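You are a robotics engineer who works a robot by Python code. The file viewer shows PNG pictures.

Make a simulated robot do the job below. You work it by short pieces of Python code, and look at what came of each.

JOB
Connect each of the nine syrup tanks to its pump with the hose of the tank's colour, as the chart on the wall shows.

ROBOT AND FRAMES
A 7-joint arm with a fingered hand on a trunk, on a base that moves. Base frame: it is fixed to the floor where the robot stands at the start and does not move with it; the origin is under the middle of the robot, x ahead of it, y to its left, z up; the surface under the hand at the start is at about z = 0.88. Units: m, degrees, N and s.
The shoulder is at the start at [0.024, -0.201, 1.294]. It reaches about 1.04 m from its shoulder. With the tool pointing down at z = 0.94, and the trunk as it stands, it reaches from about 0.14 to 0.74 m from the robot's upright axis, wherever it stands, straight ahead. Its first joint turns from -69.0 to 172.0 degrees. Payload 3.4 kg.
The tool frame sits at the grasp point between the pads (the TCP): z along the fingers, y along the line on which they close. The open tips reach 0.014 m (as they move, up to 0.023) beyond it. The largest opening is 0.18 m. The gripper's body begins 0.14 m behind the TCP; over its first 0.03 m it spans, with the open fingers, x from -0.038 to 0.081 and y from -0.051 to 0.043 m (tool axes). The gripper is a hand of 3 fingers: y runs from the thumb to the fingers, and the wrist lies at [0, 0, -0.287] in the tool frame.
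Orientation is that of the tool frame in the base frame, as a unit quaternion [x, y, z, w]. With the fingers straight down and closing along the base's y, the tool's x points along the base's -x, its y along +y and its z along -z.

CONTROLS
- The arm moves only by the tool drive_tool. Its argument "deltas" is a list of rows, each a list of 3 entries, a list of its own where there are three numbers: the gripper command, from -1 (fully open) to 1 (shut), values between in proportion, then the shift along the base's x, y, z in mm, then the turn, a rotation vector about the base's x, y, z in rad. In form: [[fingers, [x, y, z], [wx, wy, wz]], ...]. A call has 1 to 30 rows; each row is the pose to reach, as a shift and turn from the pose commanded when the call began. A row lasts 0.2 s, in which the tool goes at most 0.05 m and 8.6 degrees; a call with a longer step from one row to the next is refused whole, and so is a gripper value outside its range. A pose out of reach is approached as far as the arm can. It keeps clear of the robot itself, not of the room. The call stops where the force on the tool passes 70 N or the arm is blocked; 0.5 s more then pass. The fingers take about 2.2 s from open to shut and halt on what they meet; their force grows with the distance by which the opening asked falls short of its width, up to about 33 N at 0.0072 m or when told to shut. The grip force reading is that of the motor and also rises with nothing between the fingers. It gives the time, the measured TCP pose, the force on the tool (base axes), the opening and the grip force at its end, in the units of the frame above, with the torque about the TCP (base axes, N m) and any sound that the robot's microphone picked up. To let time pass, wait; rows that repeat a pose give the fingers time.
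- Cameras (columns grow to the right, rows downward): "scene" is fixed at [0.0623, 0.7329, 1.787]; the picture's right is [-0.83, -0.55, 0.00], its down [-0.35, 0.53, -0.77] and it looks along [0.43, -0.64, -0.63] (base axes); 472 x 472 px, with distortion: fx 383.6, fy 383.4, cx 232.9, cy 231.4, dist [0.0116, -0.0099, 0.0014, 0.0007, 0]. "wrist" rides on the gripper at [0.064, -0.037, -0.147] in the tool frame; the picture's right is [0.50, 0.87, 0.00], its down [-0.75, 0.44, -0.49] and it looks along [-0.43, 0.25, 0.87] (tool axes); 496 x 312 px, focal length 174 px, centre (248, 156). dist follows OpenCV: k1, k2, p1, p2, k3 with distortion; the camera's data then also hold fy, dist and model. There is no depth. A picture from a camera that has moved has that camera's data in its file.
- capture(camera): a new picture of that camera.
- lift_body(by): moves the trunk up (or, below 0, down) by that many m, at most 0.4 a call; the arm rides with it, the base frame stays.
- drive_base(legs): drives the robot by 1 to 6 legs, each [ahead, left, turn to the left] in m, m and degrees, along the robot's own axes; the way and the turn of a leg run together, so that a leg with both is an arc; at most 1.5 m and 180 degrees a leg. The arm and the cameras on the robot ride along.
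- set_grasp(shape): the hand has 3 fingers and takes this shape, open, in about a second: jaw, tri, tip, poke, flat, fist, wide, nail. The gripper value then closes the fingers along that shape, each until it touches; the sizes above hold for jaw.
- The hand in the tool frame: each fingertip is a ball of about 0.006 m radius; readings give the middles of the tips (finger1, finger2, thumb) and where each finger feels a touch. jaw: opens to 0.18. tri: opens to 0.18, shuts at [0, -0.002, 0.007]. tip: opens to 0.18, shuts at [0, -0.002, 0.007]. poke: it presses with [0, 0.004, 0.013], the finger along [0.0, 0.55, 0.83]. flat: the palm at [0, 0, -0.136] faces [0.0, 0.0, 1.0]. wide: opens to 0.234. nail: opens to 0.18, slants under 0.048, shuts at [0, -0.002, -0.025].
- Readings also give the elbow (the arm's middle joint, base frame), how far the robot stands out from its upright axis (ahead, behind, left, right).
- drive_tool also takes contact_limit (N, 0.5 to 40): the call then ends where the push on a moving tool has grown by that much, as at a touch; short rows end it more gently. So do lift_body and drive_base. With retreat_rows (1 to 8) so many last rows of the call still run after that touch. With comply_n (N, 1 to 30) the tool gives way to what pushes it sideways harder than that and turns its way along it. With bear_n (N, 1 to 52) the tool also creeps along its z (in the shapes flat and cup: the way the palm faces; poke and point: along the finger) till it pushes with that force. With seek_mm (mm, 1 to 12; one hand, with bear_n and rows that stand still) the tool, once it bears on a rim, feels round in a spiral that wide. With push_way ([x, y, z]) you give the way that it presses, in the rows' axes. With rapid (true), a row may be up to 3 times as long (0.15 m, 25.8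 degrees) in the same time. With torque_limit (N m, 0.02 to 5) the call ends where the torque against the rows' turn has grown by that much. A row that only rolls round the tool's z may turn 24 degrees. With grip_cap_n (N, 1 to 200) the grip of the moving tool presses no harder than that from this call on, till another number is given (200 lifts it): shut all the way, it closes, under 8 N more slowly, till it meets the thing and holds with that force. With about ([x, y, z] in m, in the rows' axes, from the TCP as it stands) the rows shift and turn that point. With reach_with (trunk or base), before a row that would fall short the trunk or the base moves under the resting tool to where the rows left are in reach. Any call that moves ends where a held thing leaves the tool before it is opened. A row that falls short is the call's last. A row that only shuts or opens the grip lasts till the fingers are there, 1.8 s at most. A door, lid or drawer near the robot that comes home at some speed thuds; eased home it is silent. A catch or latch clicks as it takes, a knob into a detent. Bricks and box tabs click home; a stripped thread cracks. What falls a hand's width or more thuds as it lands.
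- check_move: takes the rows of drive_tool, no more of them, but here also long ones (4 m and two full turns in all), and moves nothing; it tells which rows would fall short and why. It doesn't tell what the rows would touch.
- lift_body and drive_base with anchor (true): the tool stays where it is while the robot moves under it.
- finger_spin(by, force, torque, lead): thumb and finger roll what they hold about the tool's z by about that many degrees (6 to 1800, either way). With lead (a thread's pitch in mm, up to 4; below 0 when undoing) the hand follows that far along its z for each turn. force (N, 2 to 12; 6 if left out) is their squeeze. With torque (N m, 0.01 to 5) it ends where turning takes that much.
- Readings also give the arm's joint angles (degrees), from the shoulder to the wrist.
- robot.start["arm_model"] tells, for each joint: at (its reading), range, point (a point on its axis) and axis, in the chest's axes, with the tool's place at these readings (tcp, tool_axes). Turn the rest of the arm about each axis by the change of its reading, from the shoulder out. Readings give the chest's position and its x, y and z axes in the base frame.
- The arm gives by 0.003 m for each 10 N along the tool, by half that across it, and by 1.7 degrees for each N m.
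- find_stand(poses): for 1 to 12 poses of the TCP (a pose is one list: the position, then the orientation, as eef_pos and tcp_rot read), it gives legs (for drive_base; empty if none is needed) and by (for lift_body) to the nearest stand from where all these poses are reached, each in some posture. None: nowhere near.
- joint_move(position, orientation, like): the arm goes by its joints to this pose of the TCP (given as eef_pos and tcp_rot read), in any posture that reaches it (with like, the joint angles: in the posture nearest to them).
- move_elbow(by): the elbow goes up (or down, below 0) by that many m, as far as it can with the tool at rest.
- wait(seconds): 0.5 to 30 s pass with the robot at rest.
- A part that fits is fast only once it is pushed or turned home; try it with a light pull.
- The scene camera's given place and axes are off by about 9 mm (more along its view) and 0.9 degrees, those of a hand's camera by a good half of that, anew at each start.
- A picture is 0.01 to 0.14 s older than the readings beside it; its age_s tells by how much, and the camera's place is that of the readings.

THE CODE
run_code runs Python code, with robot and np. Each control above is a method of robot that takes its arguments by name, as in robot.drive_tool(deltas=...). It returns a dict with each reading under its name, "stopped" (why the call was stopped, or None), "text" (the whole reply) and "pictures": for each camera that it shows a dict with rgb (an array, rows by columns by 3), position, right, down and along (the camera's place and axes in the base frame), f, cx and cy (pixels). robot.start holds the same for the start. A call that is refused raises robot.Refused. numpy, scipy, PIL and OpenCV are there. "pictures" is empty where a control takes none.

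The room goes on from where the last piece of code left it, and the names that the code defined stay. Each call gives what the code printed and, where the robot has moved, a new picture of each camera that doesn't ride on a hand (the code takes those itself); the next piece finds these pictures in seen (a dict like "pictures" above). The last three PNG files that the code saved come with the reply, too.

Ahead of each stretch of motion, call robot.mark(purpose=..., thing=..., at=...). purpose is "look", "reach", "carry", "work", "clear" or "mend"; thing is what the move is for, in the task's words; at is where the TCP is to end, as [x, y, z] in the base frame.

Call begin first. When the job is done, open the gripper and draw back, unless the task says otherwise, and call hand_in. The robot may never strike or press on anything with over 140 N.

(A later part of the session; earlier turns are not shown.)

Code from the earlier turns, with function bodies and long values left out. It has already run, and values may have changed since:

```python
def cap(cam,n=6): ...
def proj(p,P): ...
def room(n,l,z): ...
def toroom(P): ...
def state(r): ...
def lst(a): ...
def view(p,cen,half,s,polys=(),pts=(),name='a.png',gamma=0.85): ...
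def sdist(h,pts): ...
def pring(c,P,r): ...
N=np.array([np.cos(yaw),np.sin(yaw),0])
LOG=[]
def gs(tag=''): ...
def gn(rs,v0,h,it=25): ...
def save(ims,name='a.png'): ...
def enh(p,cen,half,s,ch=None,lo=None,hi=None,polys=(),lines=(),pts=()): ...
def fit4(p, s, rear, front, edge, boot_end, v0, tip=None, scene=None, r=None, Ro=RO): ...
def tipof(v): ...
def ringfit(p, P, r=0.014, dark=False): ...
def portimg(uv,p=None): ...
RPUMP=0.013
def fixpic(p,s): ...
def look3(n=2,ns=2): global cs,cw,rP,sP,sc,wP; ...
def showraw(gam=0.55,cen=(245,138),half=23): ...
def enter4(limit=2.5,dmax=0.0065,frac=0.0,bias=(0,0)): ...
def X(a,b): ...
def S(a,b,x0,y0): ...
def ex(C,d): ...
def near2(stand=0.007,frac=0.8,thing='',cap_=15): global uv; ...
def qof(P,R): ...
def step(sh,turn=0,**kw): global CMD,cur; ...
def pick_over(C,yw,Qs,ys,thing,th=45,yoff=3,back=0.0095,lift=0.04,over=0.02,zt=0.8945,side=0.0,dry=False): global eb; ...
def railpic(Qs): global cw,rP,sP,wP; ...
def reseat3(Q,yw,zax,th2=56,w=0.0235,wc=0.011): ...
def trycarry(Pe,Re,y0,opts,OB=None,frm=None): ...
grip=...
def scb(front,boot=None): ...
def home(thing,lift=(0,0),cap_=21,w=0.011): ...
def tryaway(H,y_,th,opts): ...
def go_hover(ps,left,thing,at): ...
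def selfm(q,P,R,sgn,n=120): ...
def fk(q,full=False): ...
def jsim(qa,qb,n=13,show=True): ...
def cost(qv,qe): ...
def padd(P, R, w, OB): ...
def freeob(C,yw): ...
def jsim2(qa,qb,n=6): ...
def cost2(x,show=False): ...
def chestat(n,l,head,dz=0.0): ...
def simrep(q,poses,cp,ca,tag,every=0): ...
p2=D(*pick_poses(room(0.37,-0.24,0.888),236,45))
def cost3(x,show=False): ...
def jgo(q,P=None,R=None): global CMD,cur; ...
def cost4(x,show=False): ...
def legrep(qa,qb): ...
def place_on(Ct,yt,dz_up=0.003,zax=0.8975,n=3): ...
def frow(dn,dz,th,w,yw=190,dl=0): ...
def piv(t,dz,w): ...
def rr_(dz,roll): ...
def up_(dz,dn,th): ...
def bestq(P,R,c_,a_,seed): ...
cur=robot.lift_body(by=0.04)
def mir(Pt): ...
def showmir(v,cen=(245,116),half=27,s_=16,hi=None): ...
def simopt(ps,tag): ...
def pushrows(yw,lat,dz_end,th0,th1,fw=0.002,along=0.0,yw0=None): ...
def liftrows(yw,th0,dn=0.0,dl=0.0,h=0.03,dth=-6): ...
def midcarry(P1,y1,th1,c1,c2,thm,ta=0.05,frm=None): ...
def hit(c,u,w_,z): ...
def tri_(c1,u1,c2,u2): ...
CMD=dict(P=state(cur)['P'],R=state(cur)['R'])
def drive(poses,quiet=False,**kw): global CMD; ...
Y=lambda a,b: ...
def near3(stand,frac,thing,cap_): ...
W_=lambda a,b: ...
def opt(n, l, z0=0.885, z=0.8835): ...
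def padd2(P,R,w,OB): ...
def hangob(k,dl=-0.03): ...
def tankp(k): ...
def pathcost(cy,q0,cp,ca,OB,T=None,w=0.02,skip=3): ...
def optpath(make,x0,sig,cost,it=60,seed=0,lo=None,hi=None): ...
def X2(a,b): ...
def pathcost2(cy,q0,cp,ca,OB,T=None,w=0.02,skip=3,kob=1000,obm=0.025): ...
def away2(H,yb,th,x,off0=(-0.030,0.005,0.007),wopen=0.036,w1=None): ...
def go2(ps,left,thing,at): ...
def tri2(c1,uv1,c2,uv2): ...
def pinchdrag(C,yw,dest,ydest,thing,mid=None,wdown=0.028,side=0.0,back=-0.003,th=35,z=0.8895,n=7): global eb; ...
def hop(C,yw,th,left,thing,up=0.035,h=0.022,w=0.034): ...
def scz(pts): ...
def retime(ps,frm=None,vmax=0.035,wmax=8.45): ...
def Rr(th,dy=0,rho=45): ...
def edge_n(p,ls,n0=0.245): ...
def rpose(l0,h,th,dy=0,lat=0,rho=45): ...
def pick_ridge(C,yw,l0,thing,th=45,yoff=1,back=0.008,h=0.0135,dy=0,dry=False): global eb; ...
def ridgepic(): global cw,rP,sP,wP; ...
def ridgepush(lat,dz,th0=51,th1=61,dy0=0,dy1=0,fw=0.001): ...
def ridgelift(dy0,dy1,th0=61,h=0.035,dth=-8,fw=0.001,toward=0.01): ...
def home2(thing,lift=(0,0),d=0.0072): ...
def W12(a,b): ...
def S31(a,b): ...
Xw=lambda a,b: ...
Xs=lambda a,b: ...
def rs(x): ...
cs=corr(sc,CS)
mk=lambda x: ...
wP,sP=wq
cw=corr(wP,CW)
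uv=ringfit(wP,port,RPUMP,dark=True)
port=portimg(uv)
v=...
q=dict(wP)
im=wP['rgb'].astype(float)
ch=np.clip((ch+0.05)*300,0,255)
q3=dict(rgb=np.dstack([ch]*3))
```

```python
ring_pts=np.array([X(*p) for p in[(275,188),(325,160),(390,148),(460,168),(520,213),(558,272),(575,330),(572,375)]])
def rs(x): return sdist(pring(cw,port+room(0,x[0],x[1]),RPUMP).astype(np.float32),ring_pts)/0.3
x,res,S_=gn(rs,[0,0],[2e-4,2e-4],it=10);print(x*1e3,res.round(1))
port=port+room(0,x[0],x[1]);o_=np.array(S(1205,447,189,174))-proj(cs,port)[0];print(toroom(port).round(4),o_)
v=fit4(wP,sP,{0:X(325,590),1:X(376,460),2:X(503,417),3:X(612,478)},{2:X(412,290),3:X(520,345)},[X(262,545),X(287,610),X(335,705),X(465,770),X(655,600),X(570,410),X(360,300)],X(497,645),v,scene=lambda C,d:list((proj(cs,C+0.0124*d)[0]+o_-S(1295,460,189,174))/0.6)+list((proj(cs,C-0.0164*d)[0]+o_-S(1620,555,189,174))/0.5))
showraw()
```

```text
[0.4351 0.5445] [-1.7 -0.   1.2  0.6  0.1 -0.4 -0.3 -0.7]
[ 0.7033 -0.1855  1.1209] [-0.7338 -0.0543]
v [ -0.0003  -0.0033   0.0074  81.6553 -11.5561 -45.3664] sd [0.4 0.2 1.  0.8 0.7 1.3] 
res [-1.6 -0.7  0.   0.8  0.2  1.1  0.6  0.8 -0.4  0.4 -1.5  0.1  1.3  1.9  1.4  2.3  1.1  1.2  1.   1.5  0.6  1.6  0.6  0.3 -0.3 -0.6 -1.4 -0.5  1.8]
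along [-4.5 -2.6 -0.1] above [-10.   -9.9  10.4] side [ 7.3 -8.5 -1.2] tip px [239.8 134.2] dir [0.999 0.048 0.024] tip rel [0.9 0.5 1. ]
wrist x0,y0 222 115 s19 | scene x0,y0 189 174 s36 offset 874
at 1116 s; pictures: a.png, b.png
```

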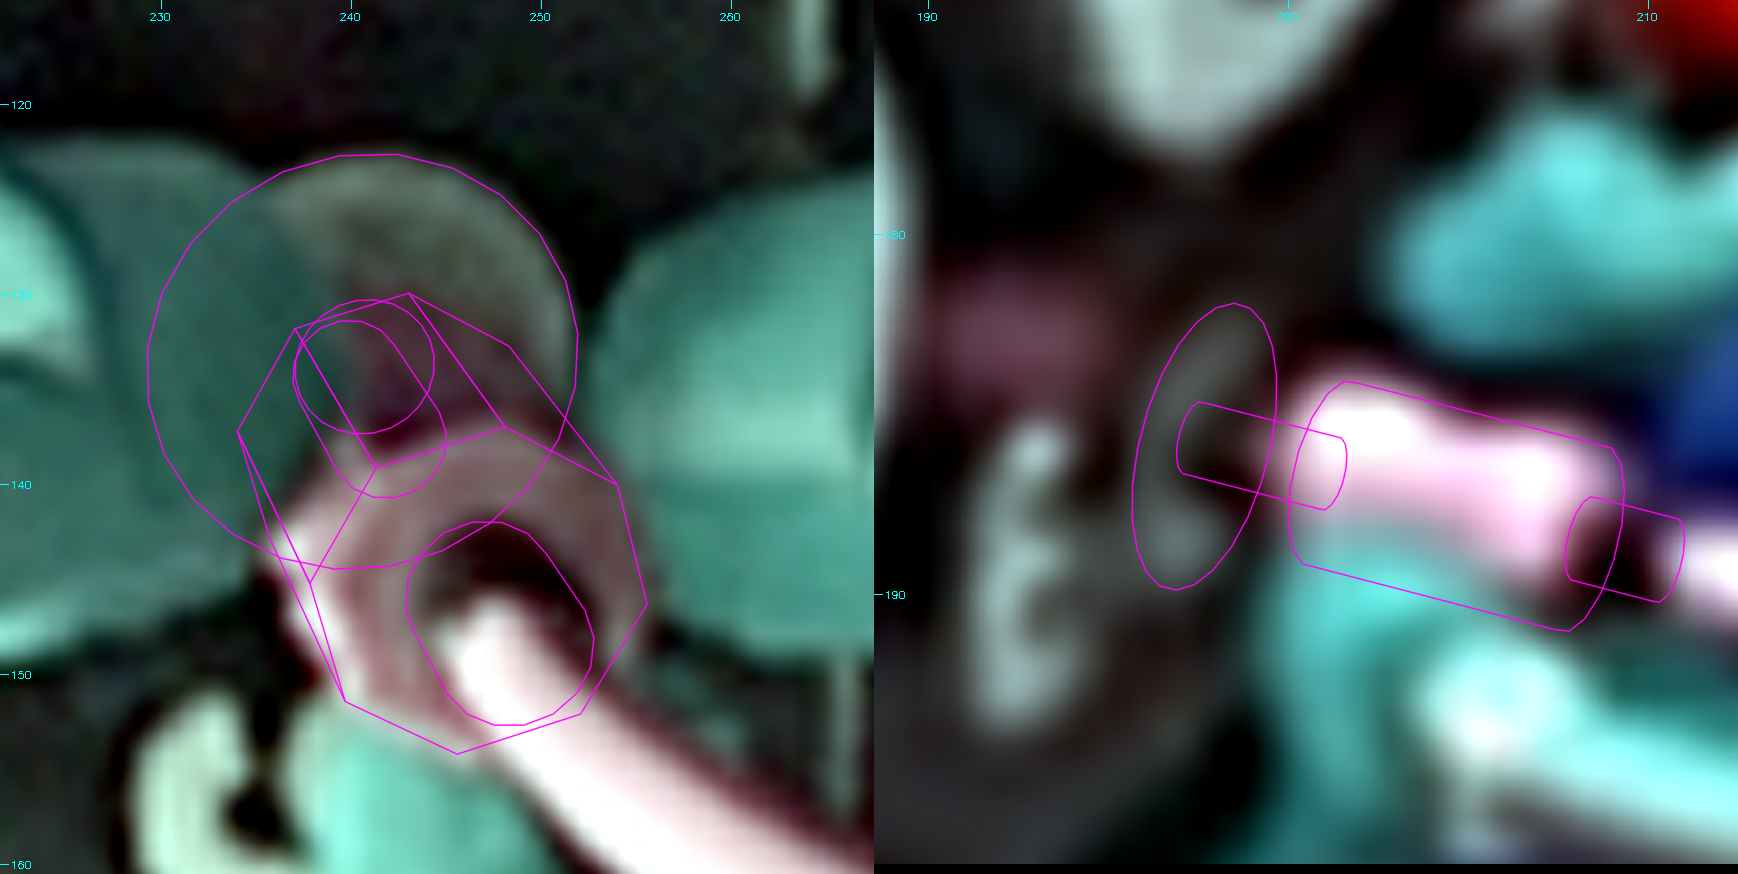

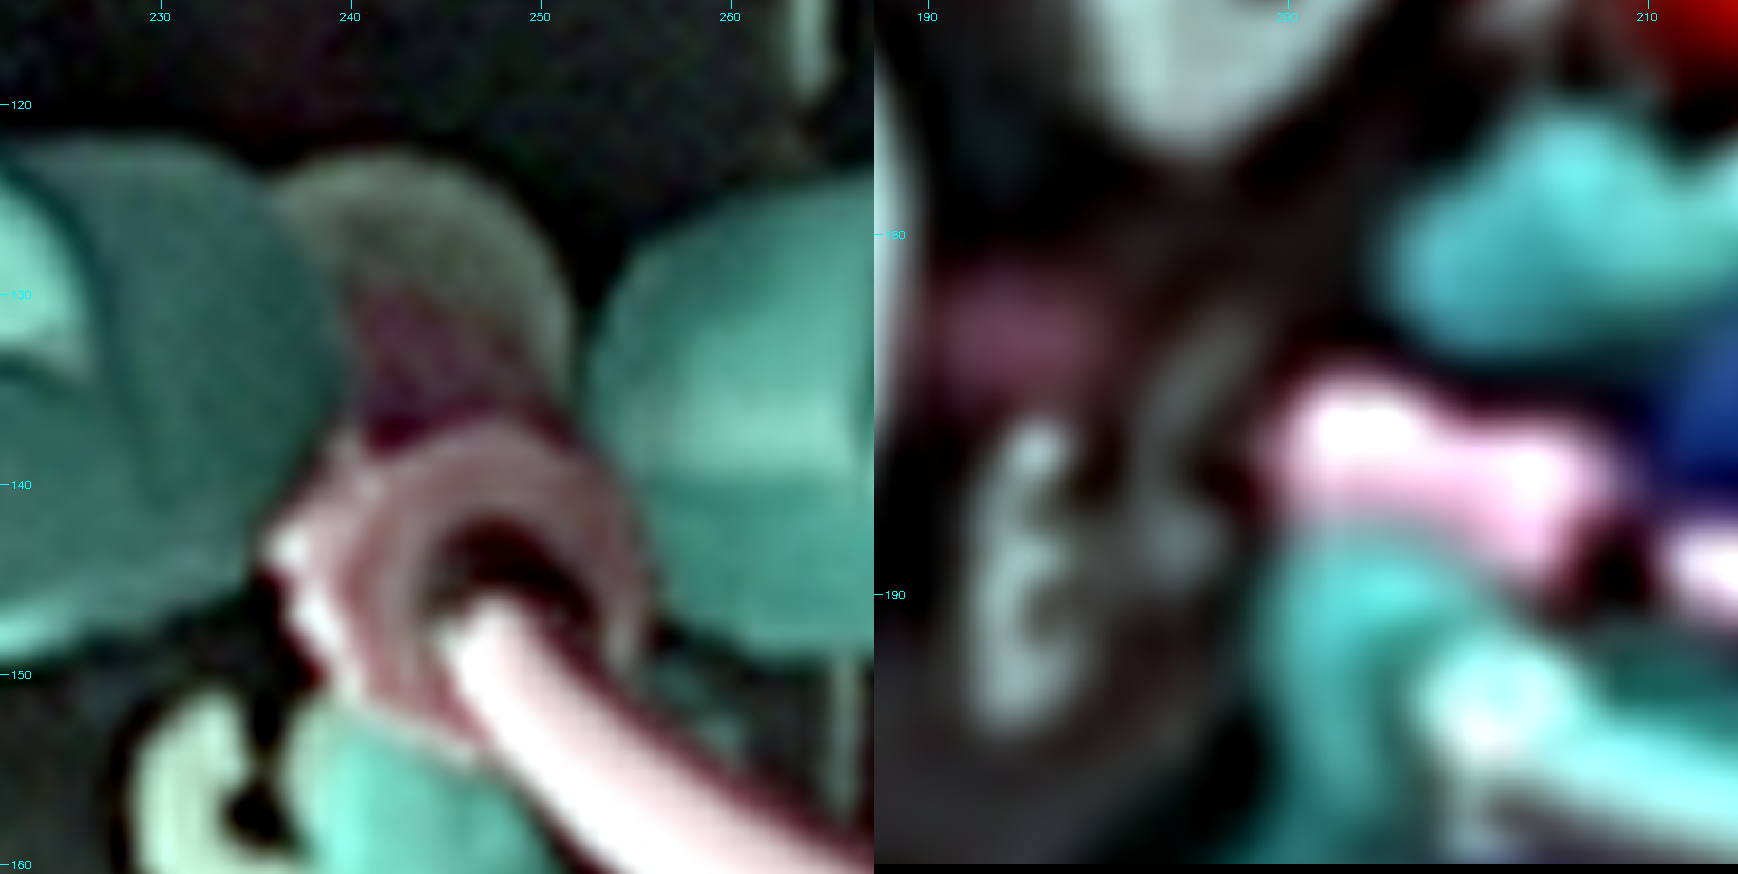

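```python
TIP=tipof(v);P,R=CMD['P'].copy(),CMD['R'];b=room(0,-0.0007,-0.0015)
robot.mark(purpose='mend',thing='pink hose plug into pump 6, off the rim',at=lst(P+b+0.004*N))
ps=[(P-0.003*N+0.3*b,R,grip),(P-0.0035*N+b,R,grip),(P-0.002*N+b,R,grip),(P+0.0005*N+b,R,grip),(P+0.003*N+b,R,grip),(P+0.0055*N+b,R,grip)]
r=drive(ps,contact_limit=2.5);s=state(cur);print('in',(toroom(s['P']+s['R']@TIP-port)*1e3).round(1));gs('entered');look3(1,2);showraw()
```

```text
t=1117.1 room [ 0.6697 -0.185   1.1174] err [-0.5  1.2 -1.5] F [-0.3 -0.2 -0.6] w 0.0191 gf 11.3 q [ 31  99 -88 111 -51 -55   6] elb [ 0.21 -0.34  1.45] STOP stopped in row 5: the force on the tool changed by as much as was asked; th 
      touch [[0.0059, 0.0058, 0.0054], [-0.0032, 0.0053, 0.0049], [-0.0001, -0.0098, 0.0058]] tips [[0.0094, 0.0077, 0.006], [-0.0067, 0.0082, 0.0052], [-0.0003, -0.0135, 0.0056]]
in [ 0.2 -0.2 -1.6]
   entered F y 8.0 halfx 8.1  T y -13.5  dy 21.5 dz 0.0 gf 11.3 touch [True, True, True]  W [1.1046 1.1137 1.1271]
wrist x0,y0 222 115 s19 | scene x0,y0 189 174 s36 offset 874
at 1118 s; pictures: scene, p.png, a.png, b.png
```

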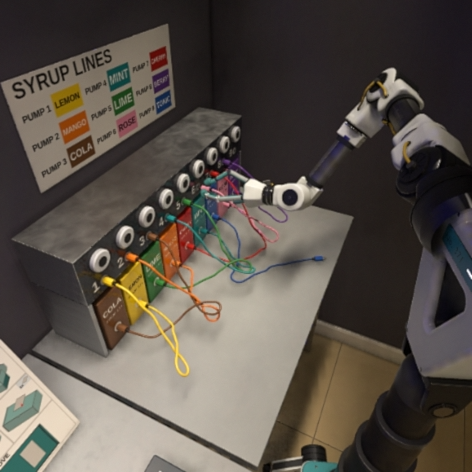

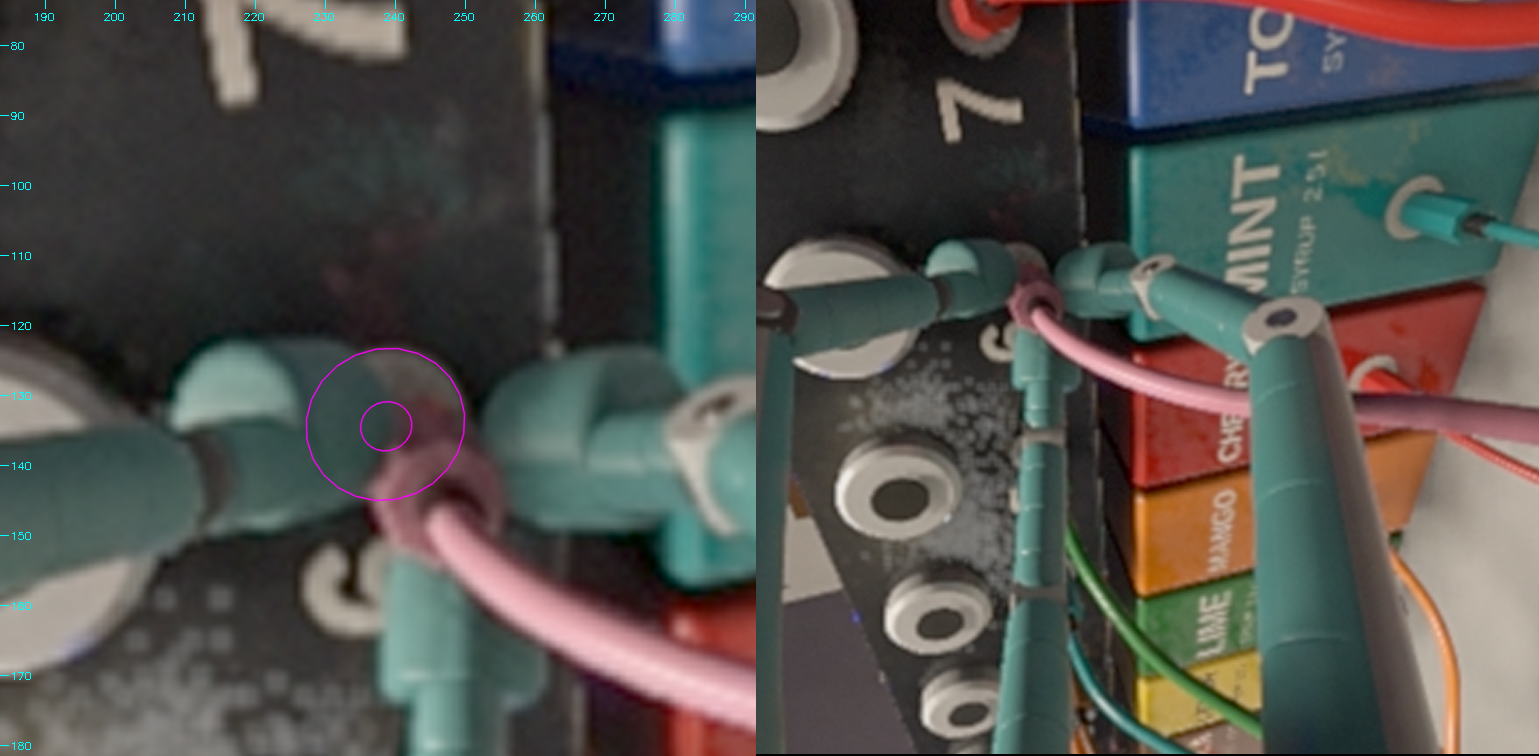

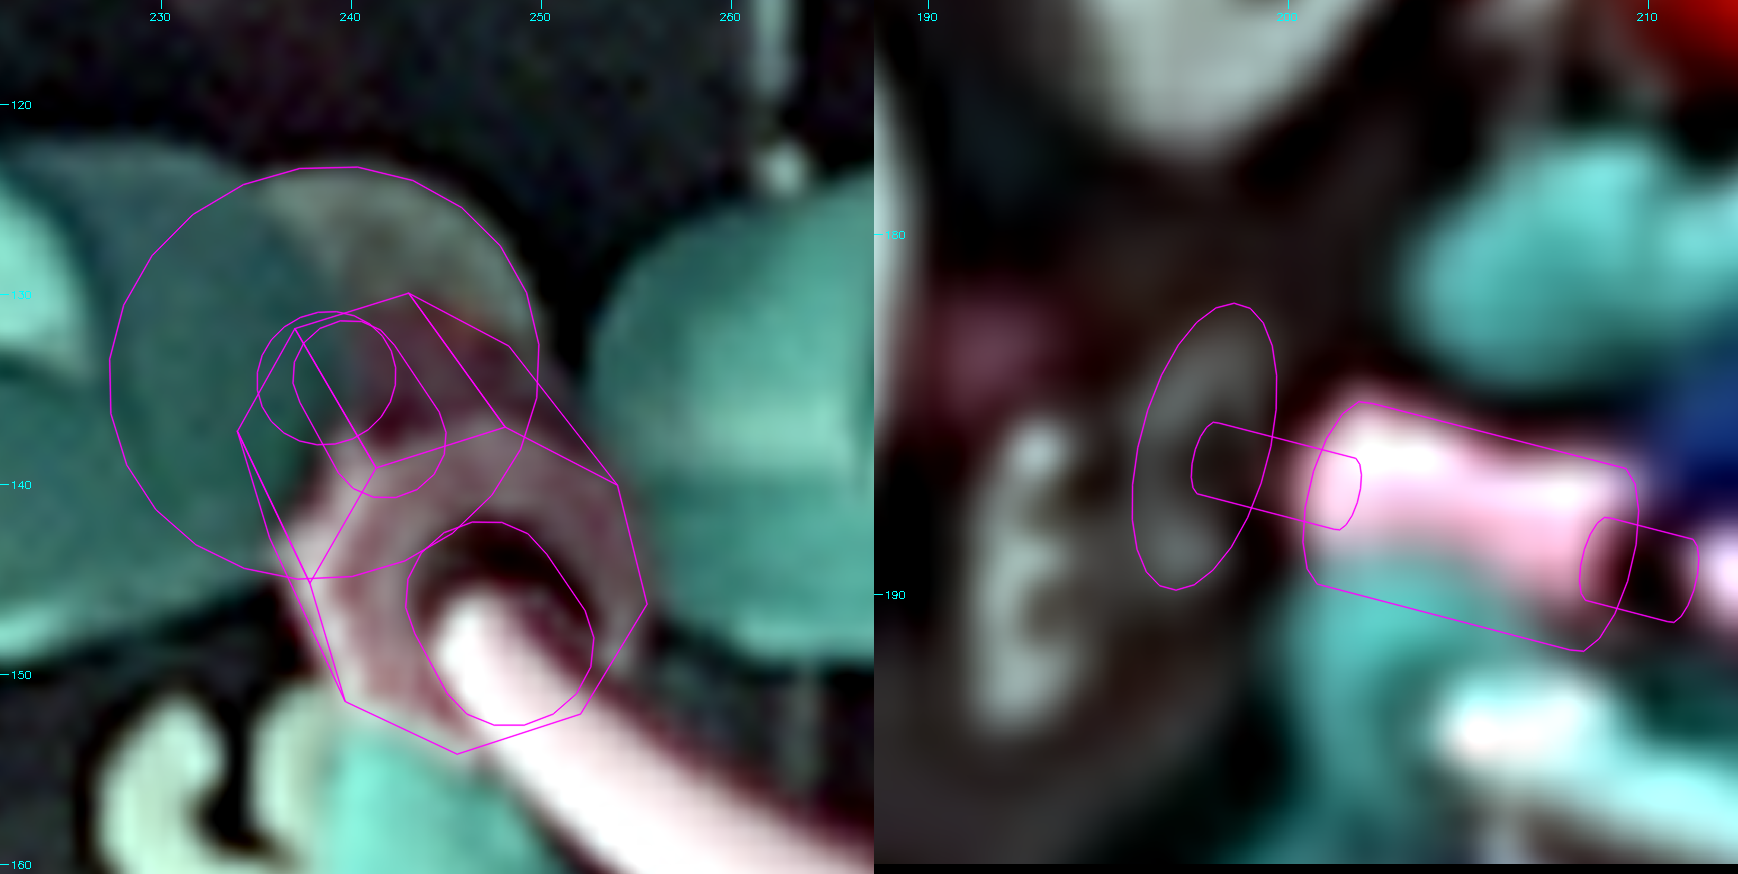

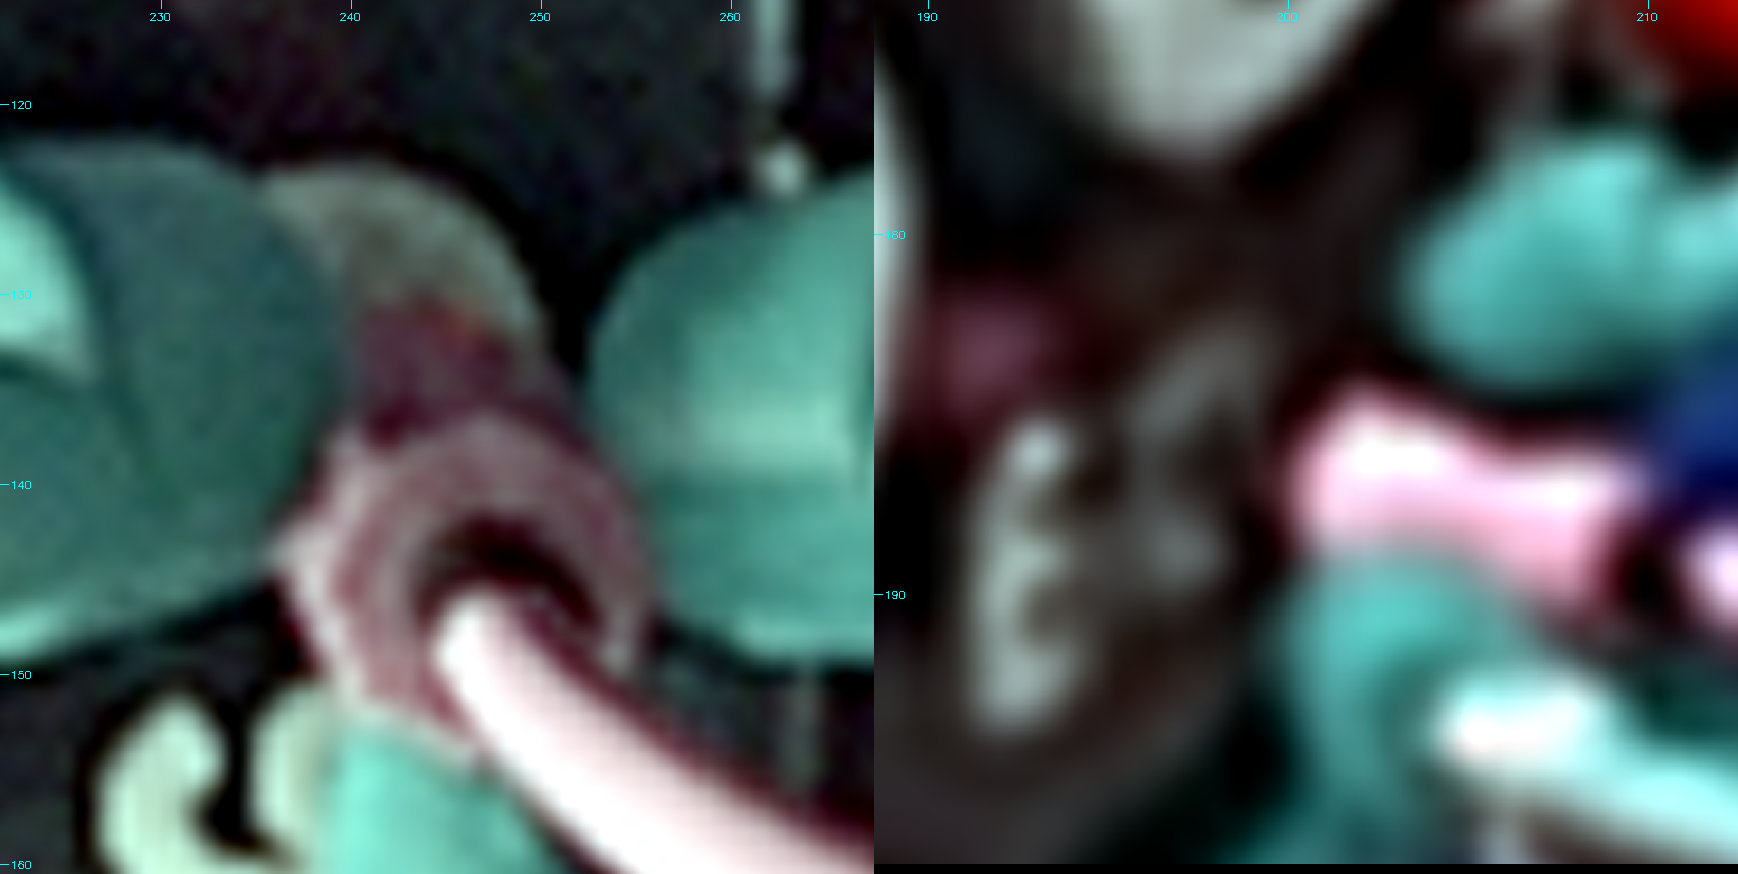

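```python
ring_pts=np.array([X(*p) for p in[(265,176),(315,163),(365,160),(420,175),(470,200),(515,250),(542,305),(548,335)]])
def rs(x): return sdist(pring(cw,port+room(0,x[0],x[1]),RPUMP).astype(np.float32),ring_pts)/0.3
x,res,S_=gn(rs,[0,0],[2e-4,2e-4],it=10);print(x*1e3,res.round(1))
port=port+room(0,x[0],x[1]);o_=np.array(S(1205,447,189,174))-proj(cs,port)[0];print(toroom(port).round(4),o_)
v=fit4(wP,sP,{0:X(325,585),1:X(376,455),2:X(500,413),3:X(612,478)},{2:X(420,298),3:X(522,342)},[X(272,545),X(290,615),X(335,705),X(465,770),X(655,600),X(570,405),X(362,310)],X(490,640),v,scene=lambda C,d:list((proj(cs,C+0.0124*d)[0]+o_-S(1315,490,189,174))/0.6)+list((proj(cs,C-0.0164*d)[0]+o_-S(1645,572,189,174))/0.5))
```

```text
[-0.2446 -0.6545] [-0.1 -0.1  0.3 -0.2  0.1 -0.2  0.2 -0. ]
[ 0.7033 -0.1857  1.1202] [-0.7827 -0.1899]
v [ -0.0001  -0.0032   0.0069  83.1757 -11.8643 -45.7283] sd [0.4 0.2 1.  0.7 0.7 1.3] 
res [-1.8 -0.5 -0.3  1.   0.3  1.1  0.5  0.4 -0.6 -0.2 -0.7  1.   0.8  2.2  1.4  2.3  0.9  1.2  0.4  1.7  0.6  1.5  0.2  0.  -0.5 -0.3 -1.4 -0.5  1.9]
along [-3.9 -1.4  0.2] above [-10.7 -11.1  10.4] side [ 7.6 -8.3 -1.4] tip px [240.4 134.6] dir [0.998 0.069 0.007] tip rel [-0.7  0.5 -1.2]
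at 1118 s; pictures: none, as the robot has not moved
```

```python
TIP=tipof(v)
def tiprel(): s=state(cur);return toroom(s['P']+s['R']@TIP-port)*1e3
s=state(cur);print('now',tiprel().round(1))
P,R=CMD['P'].copy(),CMD['R'];t=tiprel();b=room(0,(0.1-t[1])*1e-3,(1.7-t[2])*1e-3*0.85)
robot.mark(purpose='mend',thing='pink hose plug into pump 6, off the rim',at=lst(P+b+0.006*N))
r=drive([(P-0.002*N+0.3*b,R,grip),(P-0.0025*N+b,R,grip),(P-0.001*N+b,R,grip)]);print('standoff',tiprel().round(1))
```

```text
now [-0.4  0.4 -1.6]
t=1119.2 room [ 0.6678 -0.1866  1.1209] err [-1.4  0.  -0.8] F [-0.8 -0.5 -0.5] w 0.0191 gf 10.8 q [ 31  99 -88 111 -51 -55   6] elb [ 0.21 -0.34  1.45]  
      touch [[0.0058, 0.0052, 0.0053], [-0.0045, 0.0054, 0.0048], [0.0, -0.0099, 0.0057]] tips [[0.0094, 0.0077, 0.006], [-0.0067, 0.0082, 0.0052], [-0.0003, -0.0135, 0.0056]]
standoff [-2.4 -1.1  1.9]
at 1119 s; pictures: scene
```

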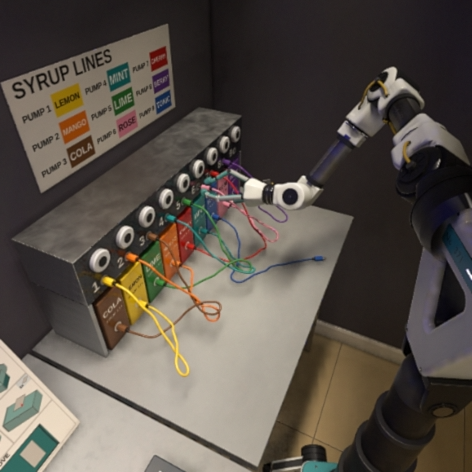

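```python
look3(1,3);uv=ringfit(wP,port,RPUMP,dark=True);showraw(gam=0.45)
```

```text
ring px [241.59 133.93] shift [-0.31 -0.73] n 15 rms 0.1
wrist x0,y0 222 115 s19 | scene x0,y0 189 174 s36 offset 874
at 1119 s; pictures: p.png, a.png, b.png
```

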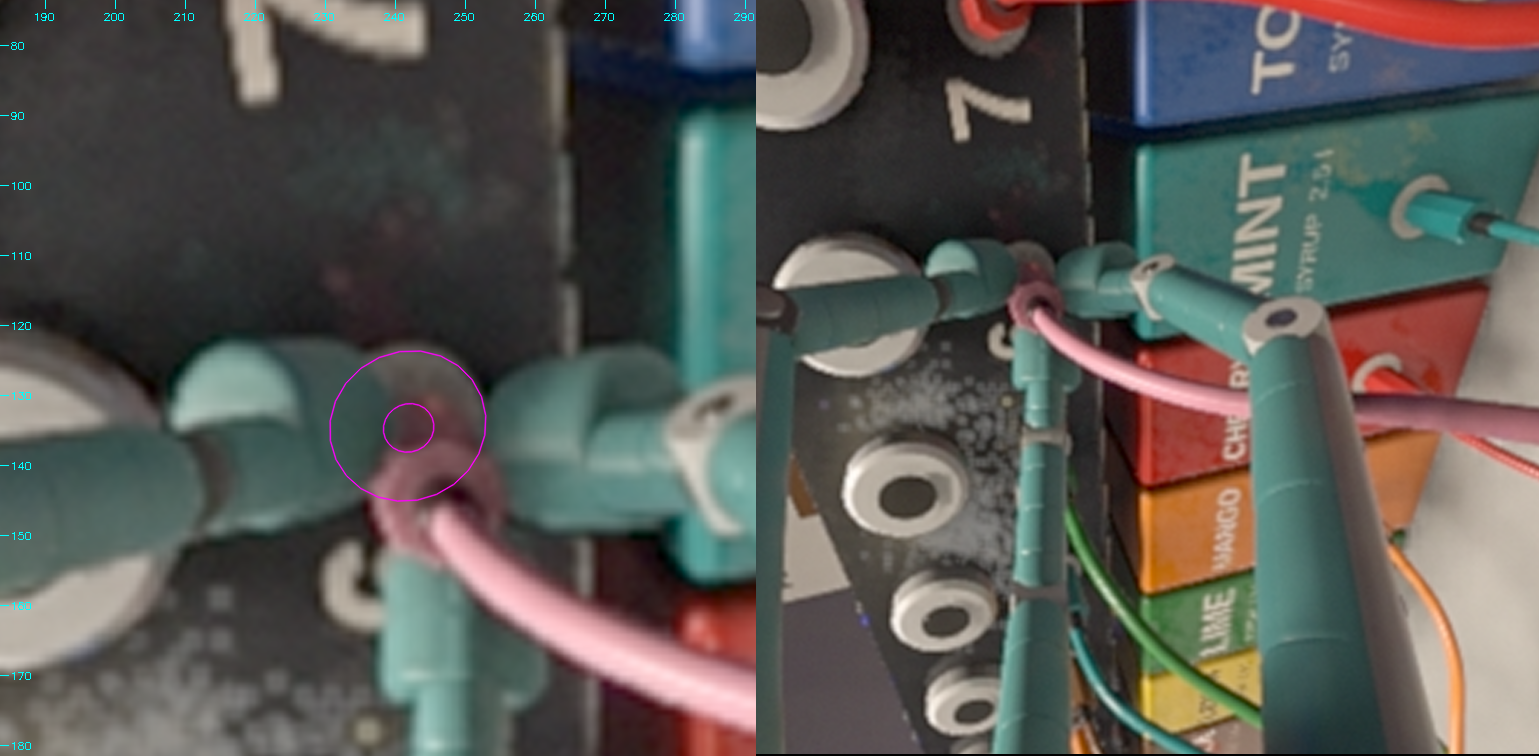

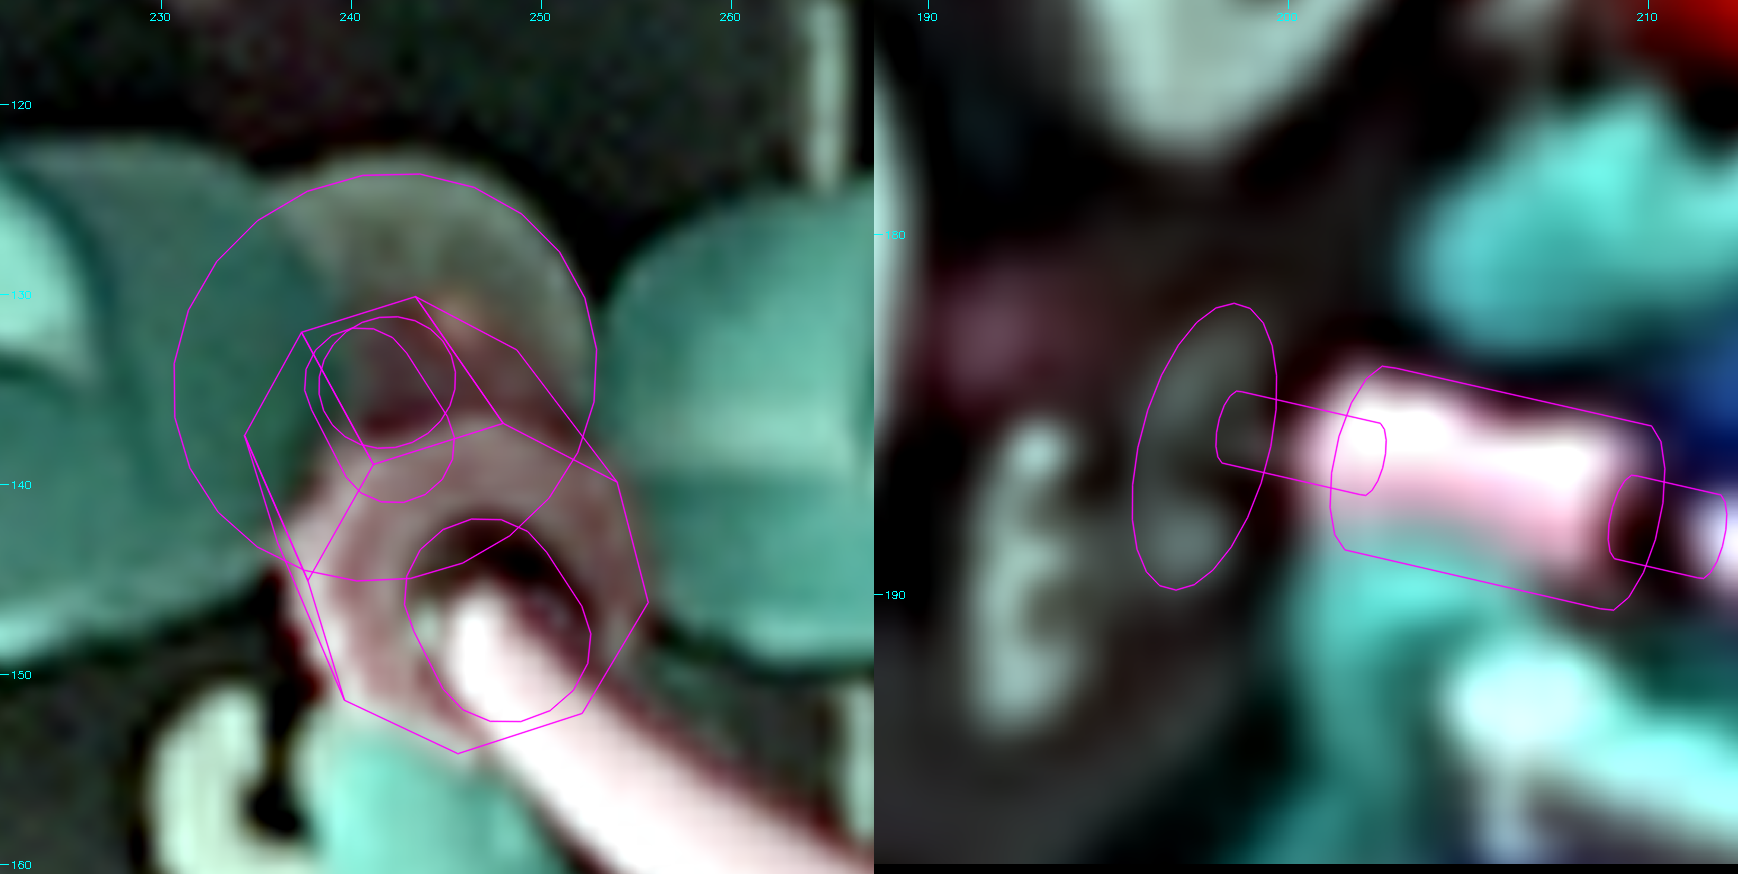

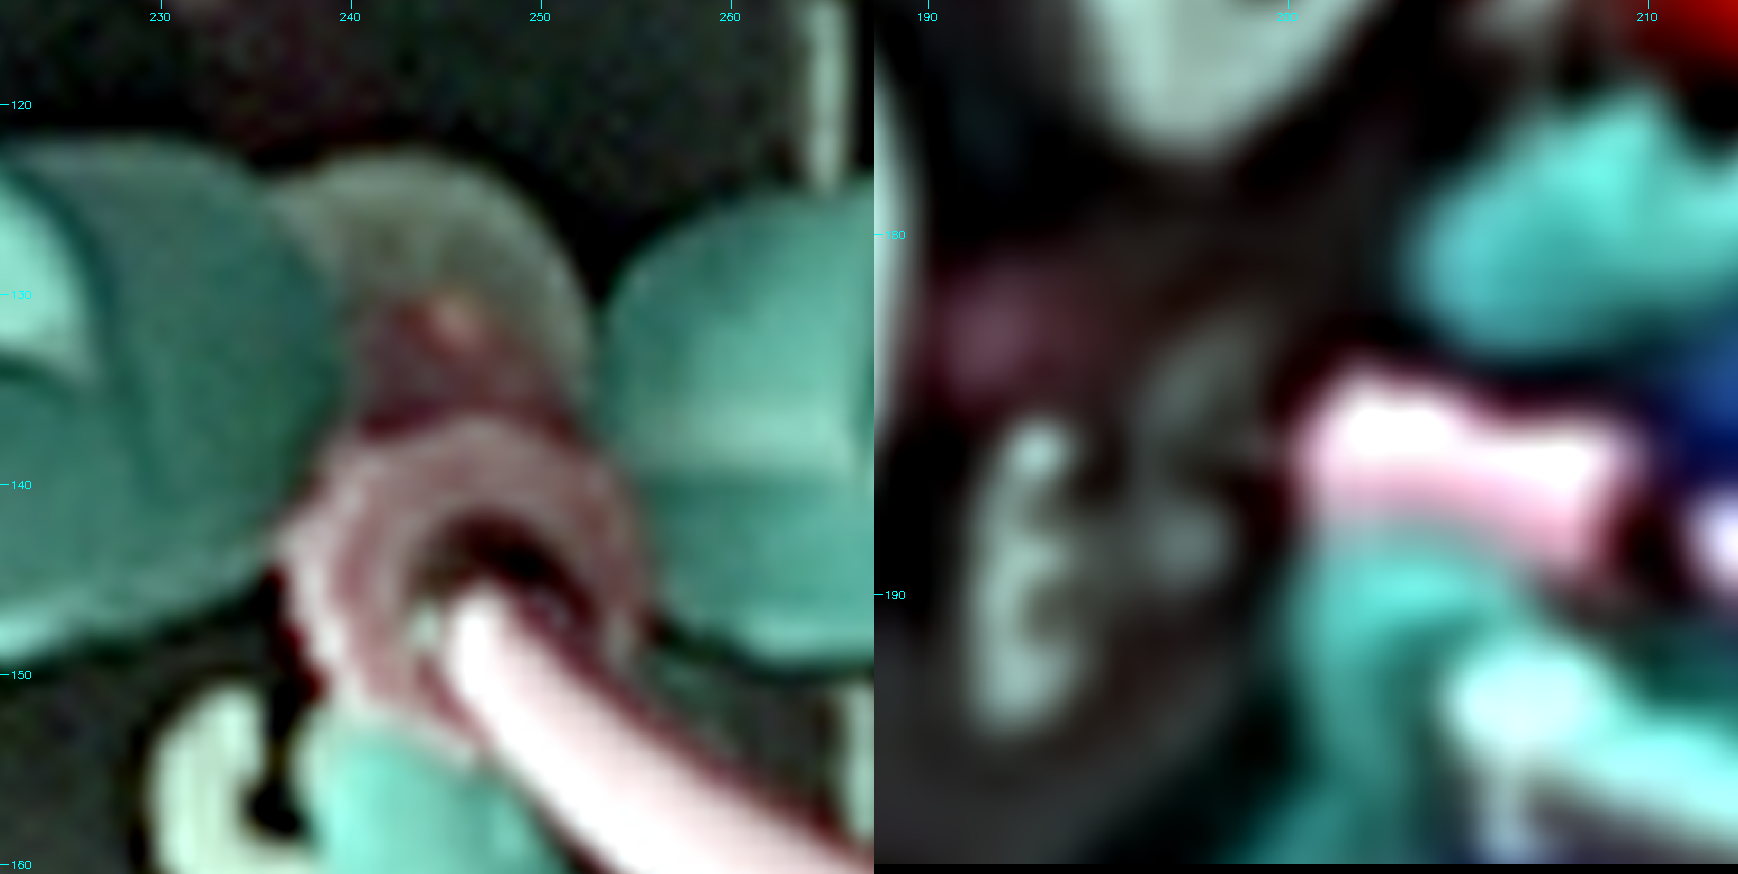

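```python
port=portimg(uv);o_=np.array(S(1205,447,189,174))-proj(cs,port)[0];print(toroom(port).round(4),o_)
wq,_=fixpic(cap('wrist',8),state(cur));q=dict(wq);q['rgb']=255*(wq['rgb']/255)**0.45
im=wq['rgb'].astype(float);ch=(im[...,0]-im[...,1])/(im.mean(2)+8);ch=np.clip((ch+0.0)*350,0,255);q3=dict(rgb=np.dstack([ch]*3))
g=np.clip((q['rgb'][...,1]-70)*3.2,0,255);q4=dict(rgb=np.dstack([g]*3))
save([view(q4,(245,138),23,19,(),(),None,1.0),view(q3,(245,138),23,19,(),(),None,1.0)],'a.png')
```

```text
[ 0.7033 -0.1867  1.1205] [-0.9225  0.0215]
at 1119 s; pictures: a.png
```

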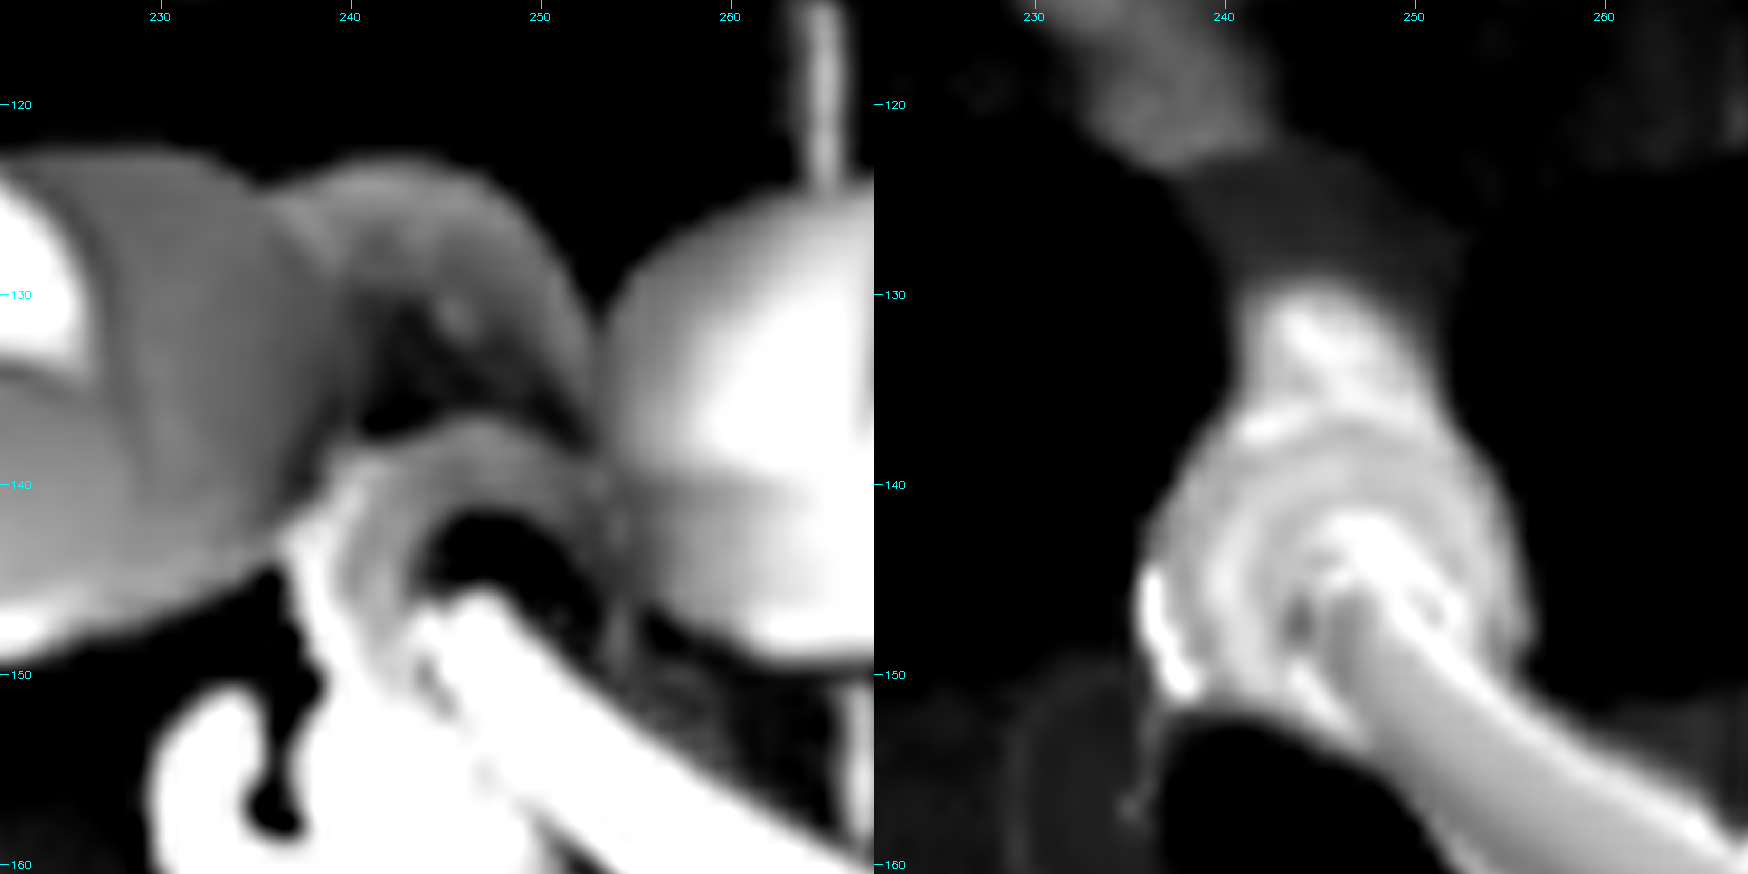

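```python
v=fit4(wP,sP,{0:X(322,578),1:X(372,452),2:X(492,410),3:X(610,472)},{2:X(428,297),3:X(522,350)},[X(278,545),X(292,615),X(335,705),X(465,765),X(650,600),X(570,410),X(365,312)],X(487,635),v,scene=lambda C,d:list((proj(cs,C+0.0124*d)[0]+o_-S(1320,458,189,174))/0.6)+list((proj(cs,C-0.0164*d)[0]+o_-S(1645,540,189,174))/0.5))
TIP=tipof(v);print(tiprel().round(1))
```

```text
v [ -0.0005  -0.0029   0.0079  84.1754 -11.9706 -45.7476] sd [0.4 0.2 1.  0.8 0.7 1.4] 
res [-1.8 -0.1 -0.2  1.   0.8  1.2  0.3  0.9 -1.2  0.3 -0.3  0.4  0.5  2.2  1.4  2.2  0.7  0.9  0.5  1.5  0.6  1.5  0.6  0.4 -0.4 -0.1 -1.2 -0.5  1.9]
along [-4.7 -2.2 -1. ] above [-10.4 -10.8  10.7] side [ 7.9 -8.1 -1.3] tip px [240.7 134.8] dir [ 0.997  0.079 -0.006] tip rel [-1.1  0.4  1.2]
[-1.4  0.6  1.2]
at 1119 s; pictures: none, as the robot has not moved
```

```python
P,R=CMD['P'].copy(),CMD['R'];b=room(0,-0.0003,0.0005)
robot.mark(purpose='work',thing='pink hose plug into pump 6',at=lst(P+b+0.008*N))
ps=[(P+0.0005*N+b,R,grip),(P+0.002*N+b,R,grip),(P+0.004*N+b,R,grip),(P+0.006*N+b,R,grip),(P+0.0085*N+b,R,grip)]
r=drive(ps,contact_limit=3.2);print('in',tiprel().round(1));gs('entered');look3(1,3);uv=ringfit(wP,port,RPUMP,dark=True);showraw(gam=0.45)
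```

```text
t=1120.9 room [ 0.6735 -0.1872  1.122 ] err [-0.7 -0.4  0.1] F [-0.1  1.  -1.6] w 0.0191 gf 10.8 q [ 31  99 -87 111 -50 -54   6] elb [ 0.21 -0.34  1.45] STOP stopped in row 5: the force on the tool changed by as much as was asked; th 
      touch [[0.0059, 0.0055, 0.0052], [-0.0025, 0.0042, 0.0045], [0.0007, -0.0095, 0.0062]] tips [[0.0094, 0.0077, 0.006], [-0.0067, 0.0082, 0.0052], [-0.0003, -0.0135, 0.0056]]
in [ 4.3 -0.1  2.3]
   entered F y 8.0 halfx 8.1  T y -13.5  dy 21.5 dz 0.0 gf 10.8 touch [True, True, True]  W [1.1092 1.1183 1.1317]
wrist x0,y0 222 115 s19 | scene x0,y0 189 174 s36 offset 874
at 1121 s; pictures: scene, p.png, a.png, b.png
```

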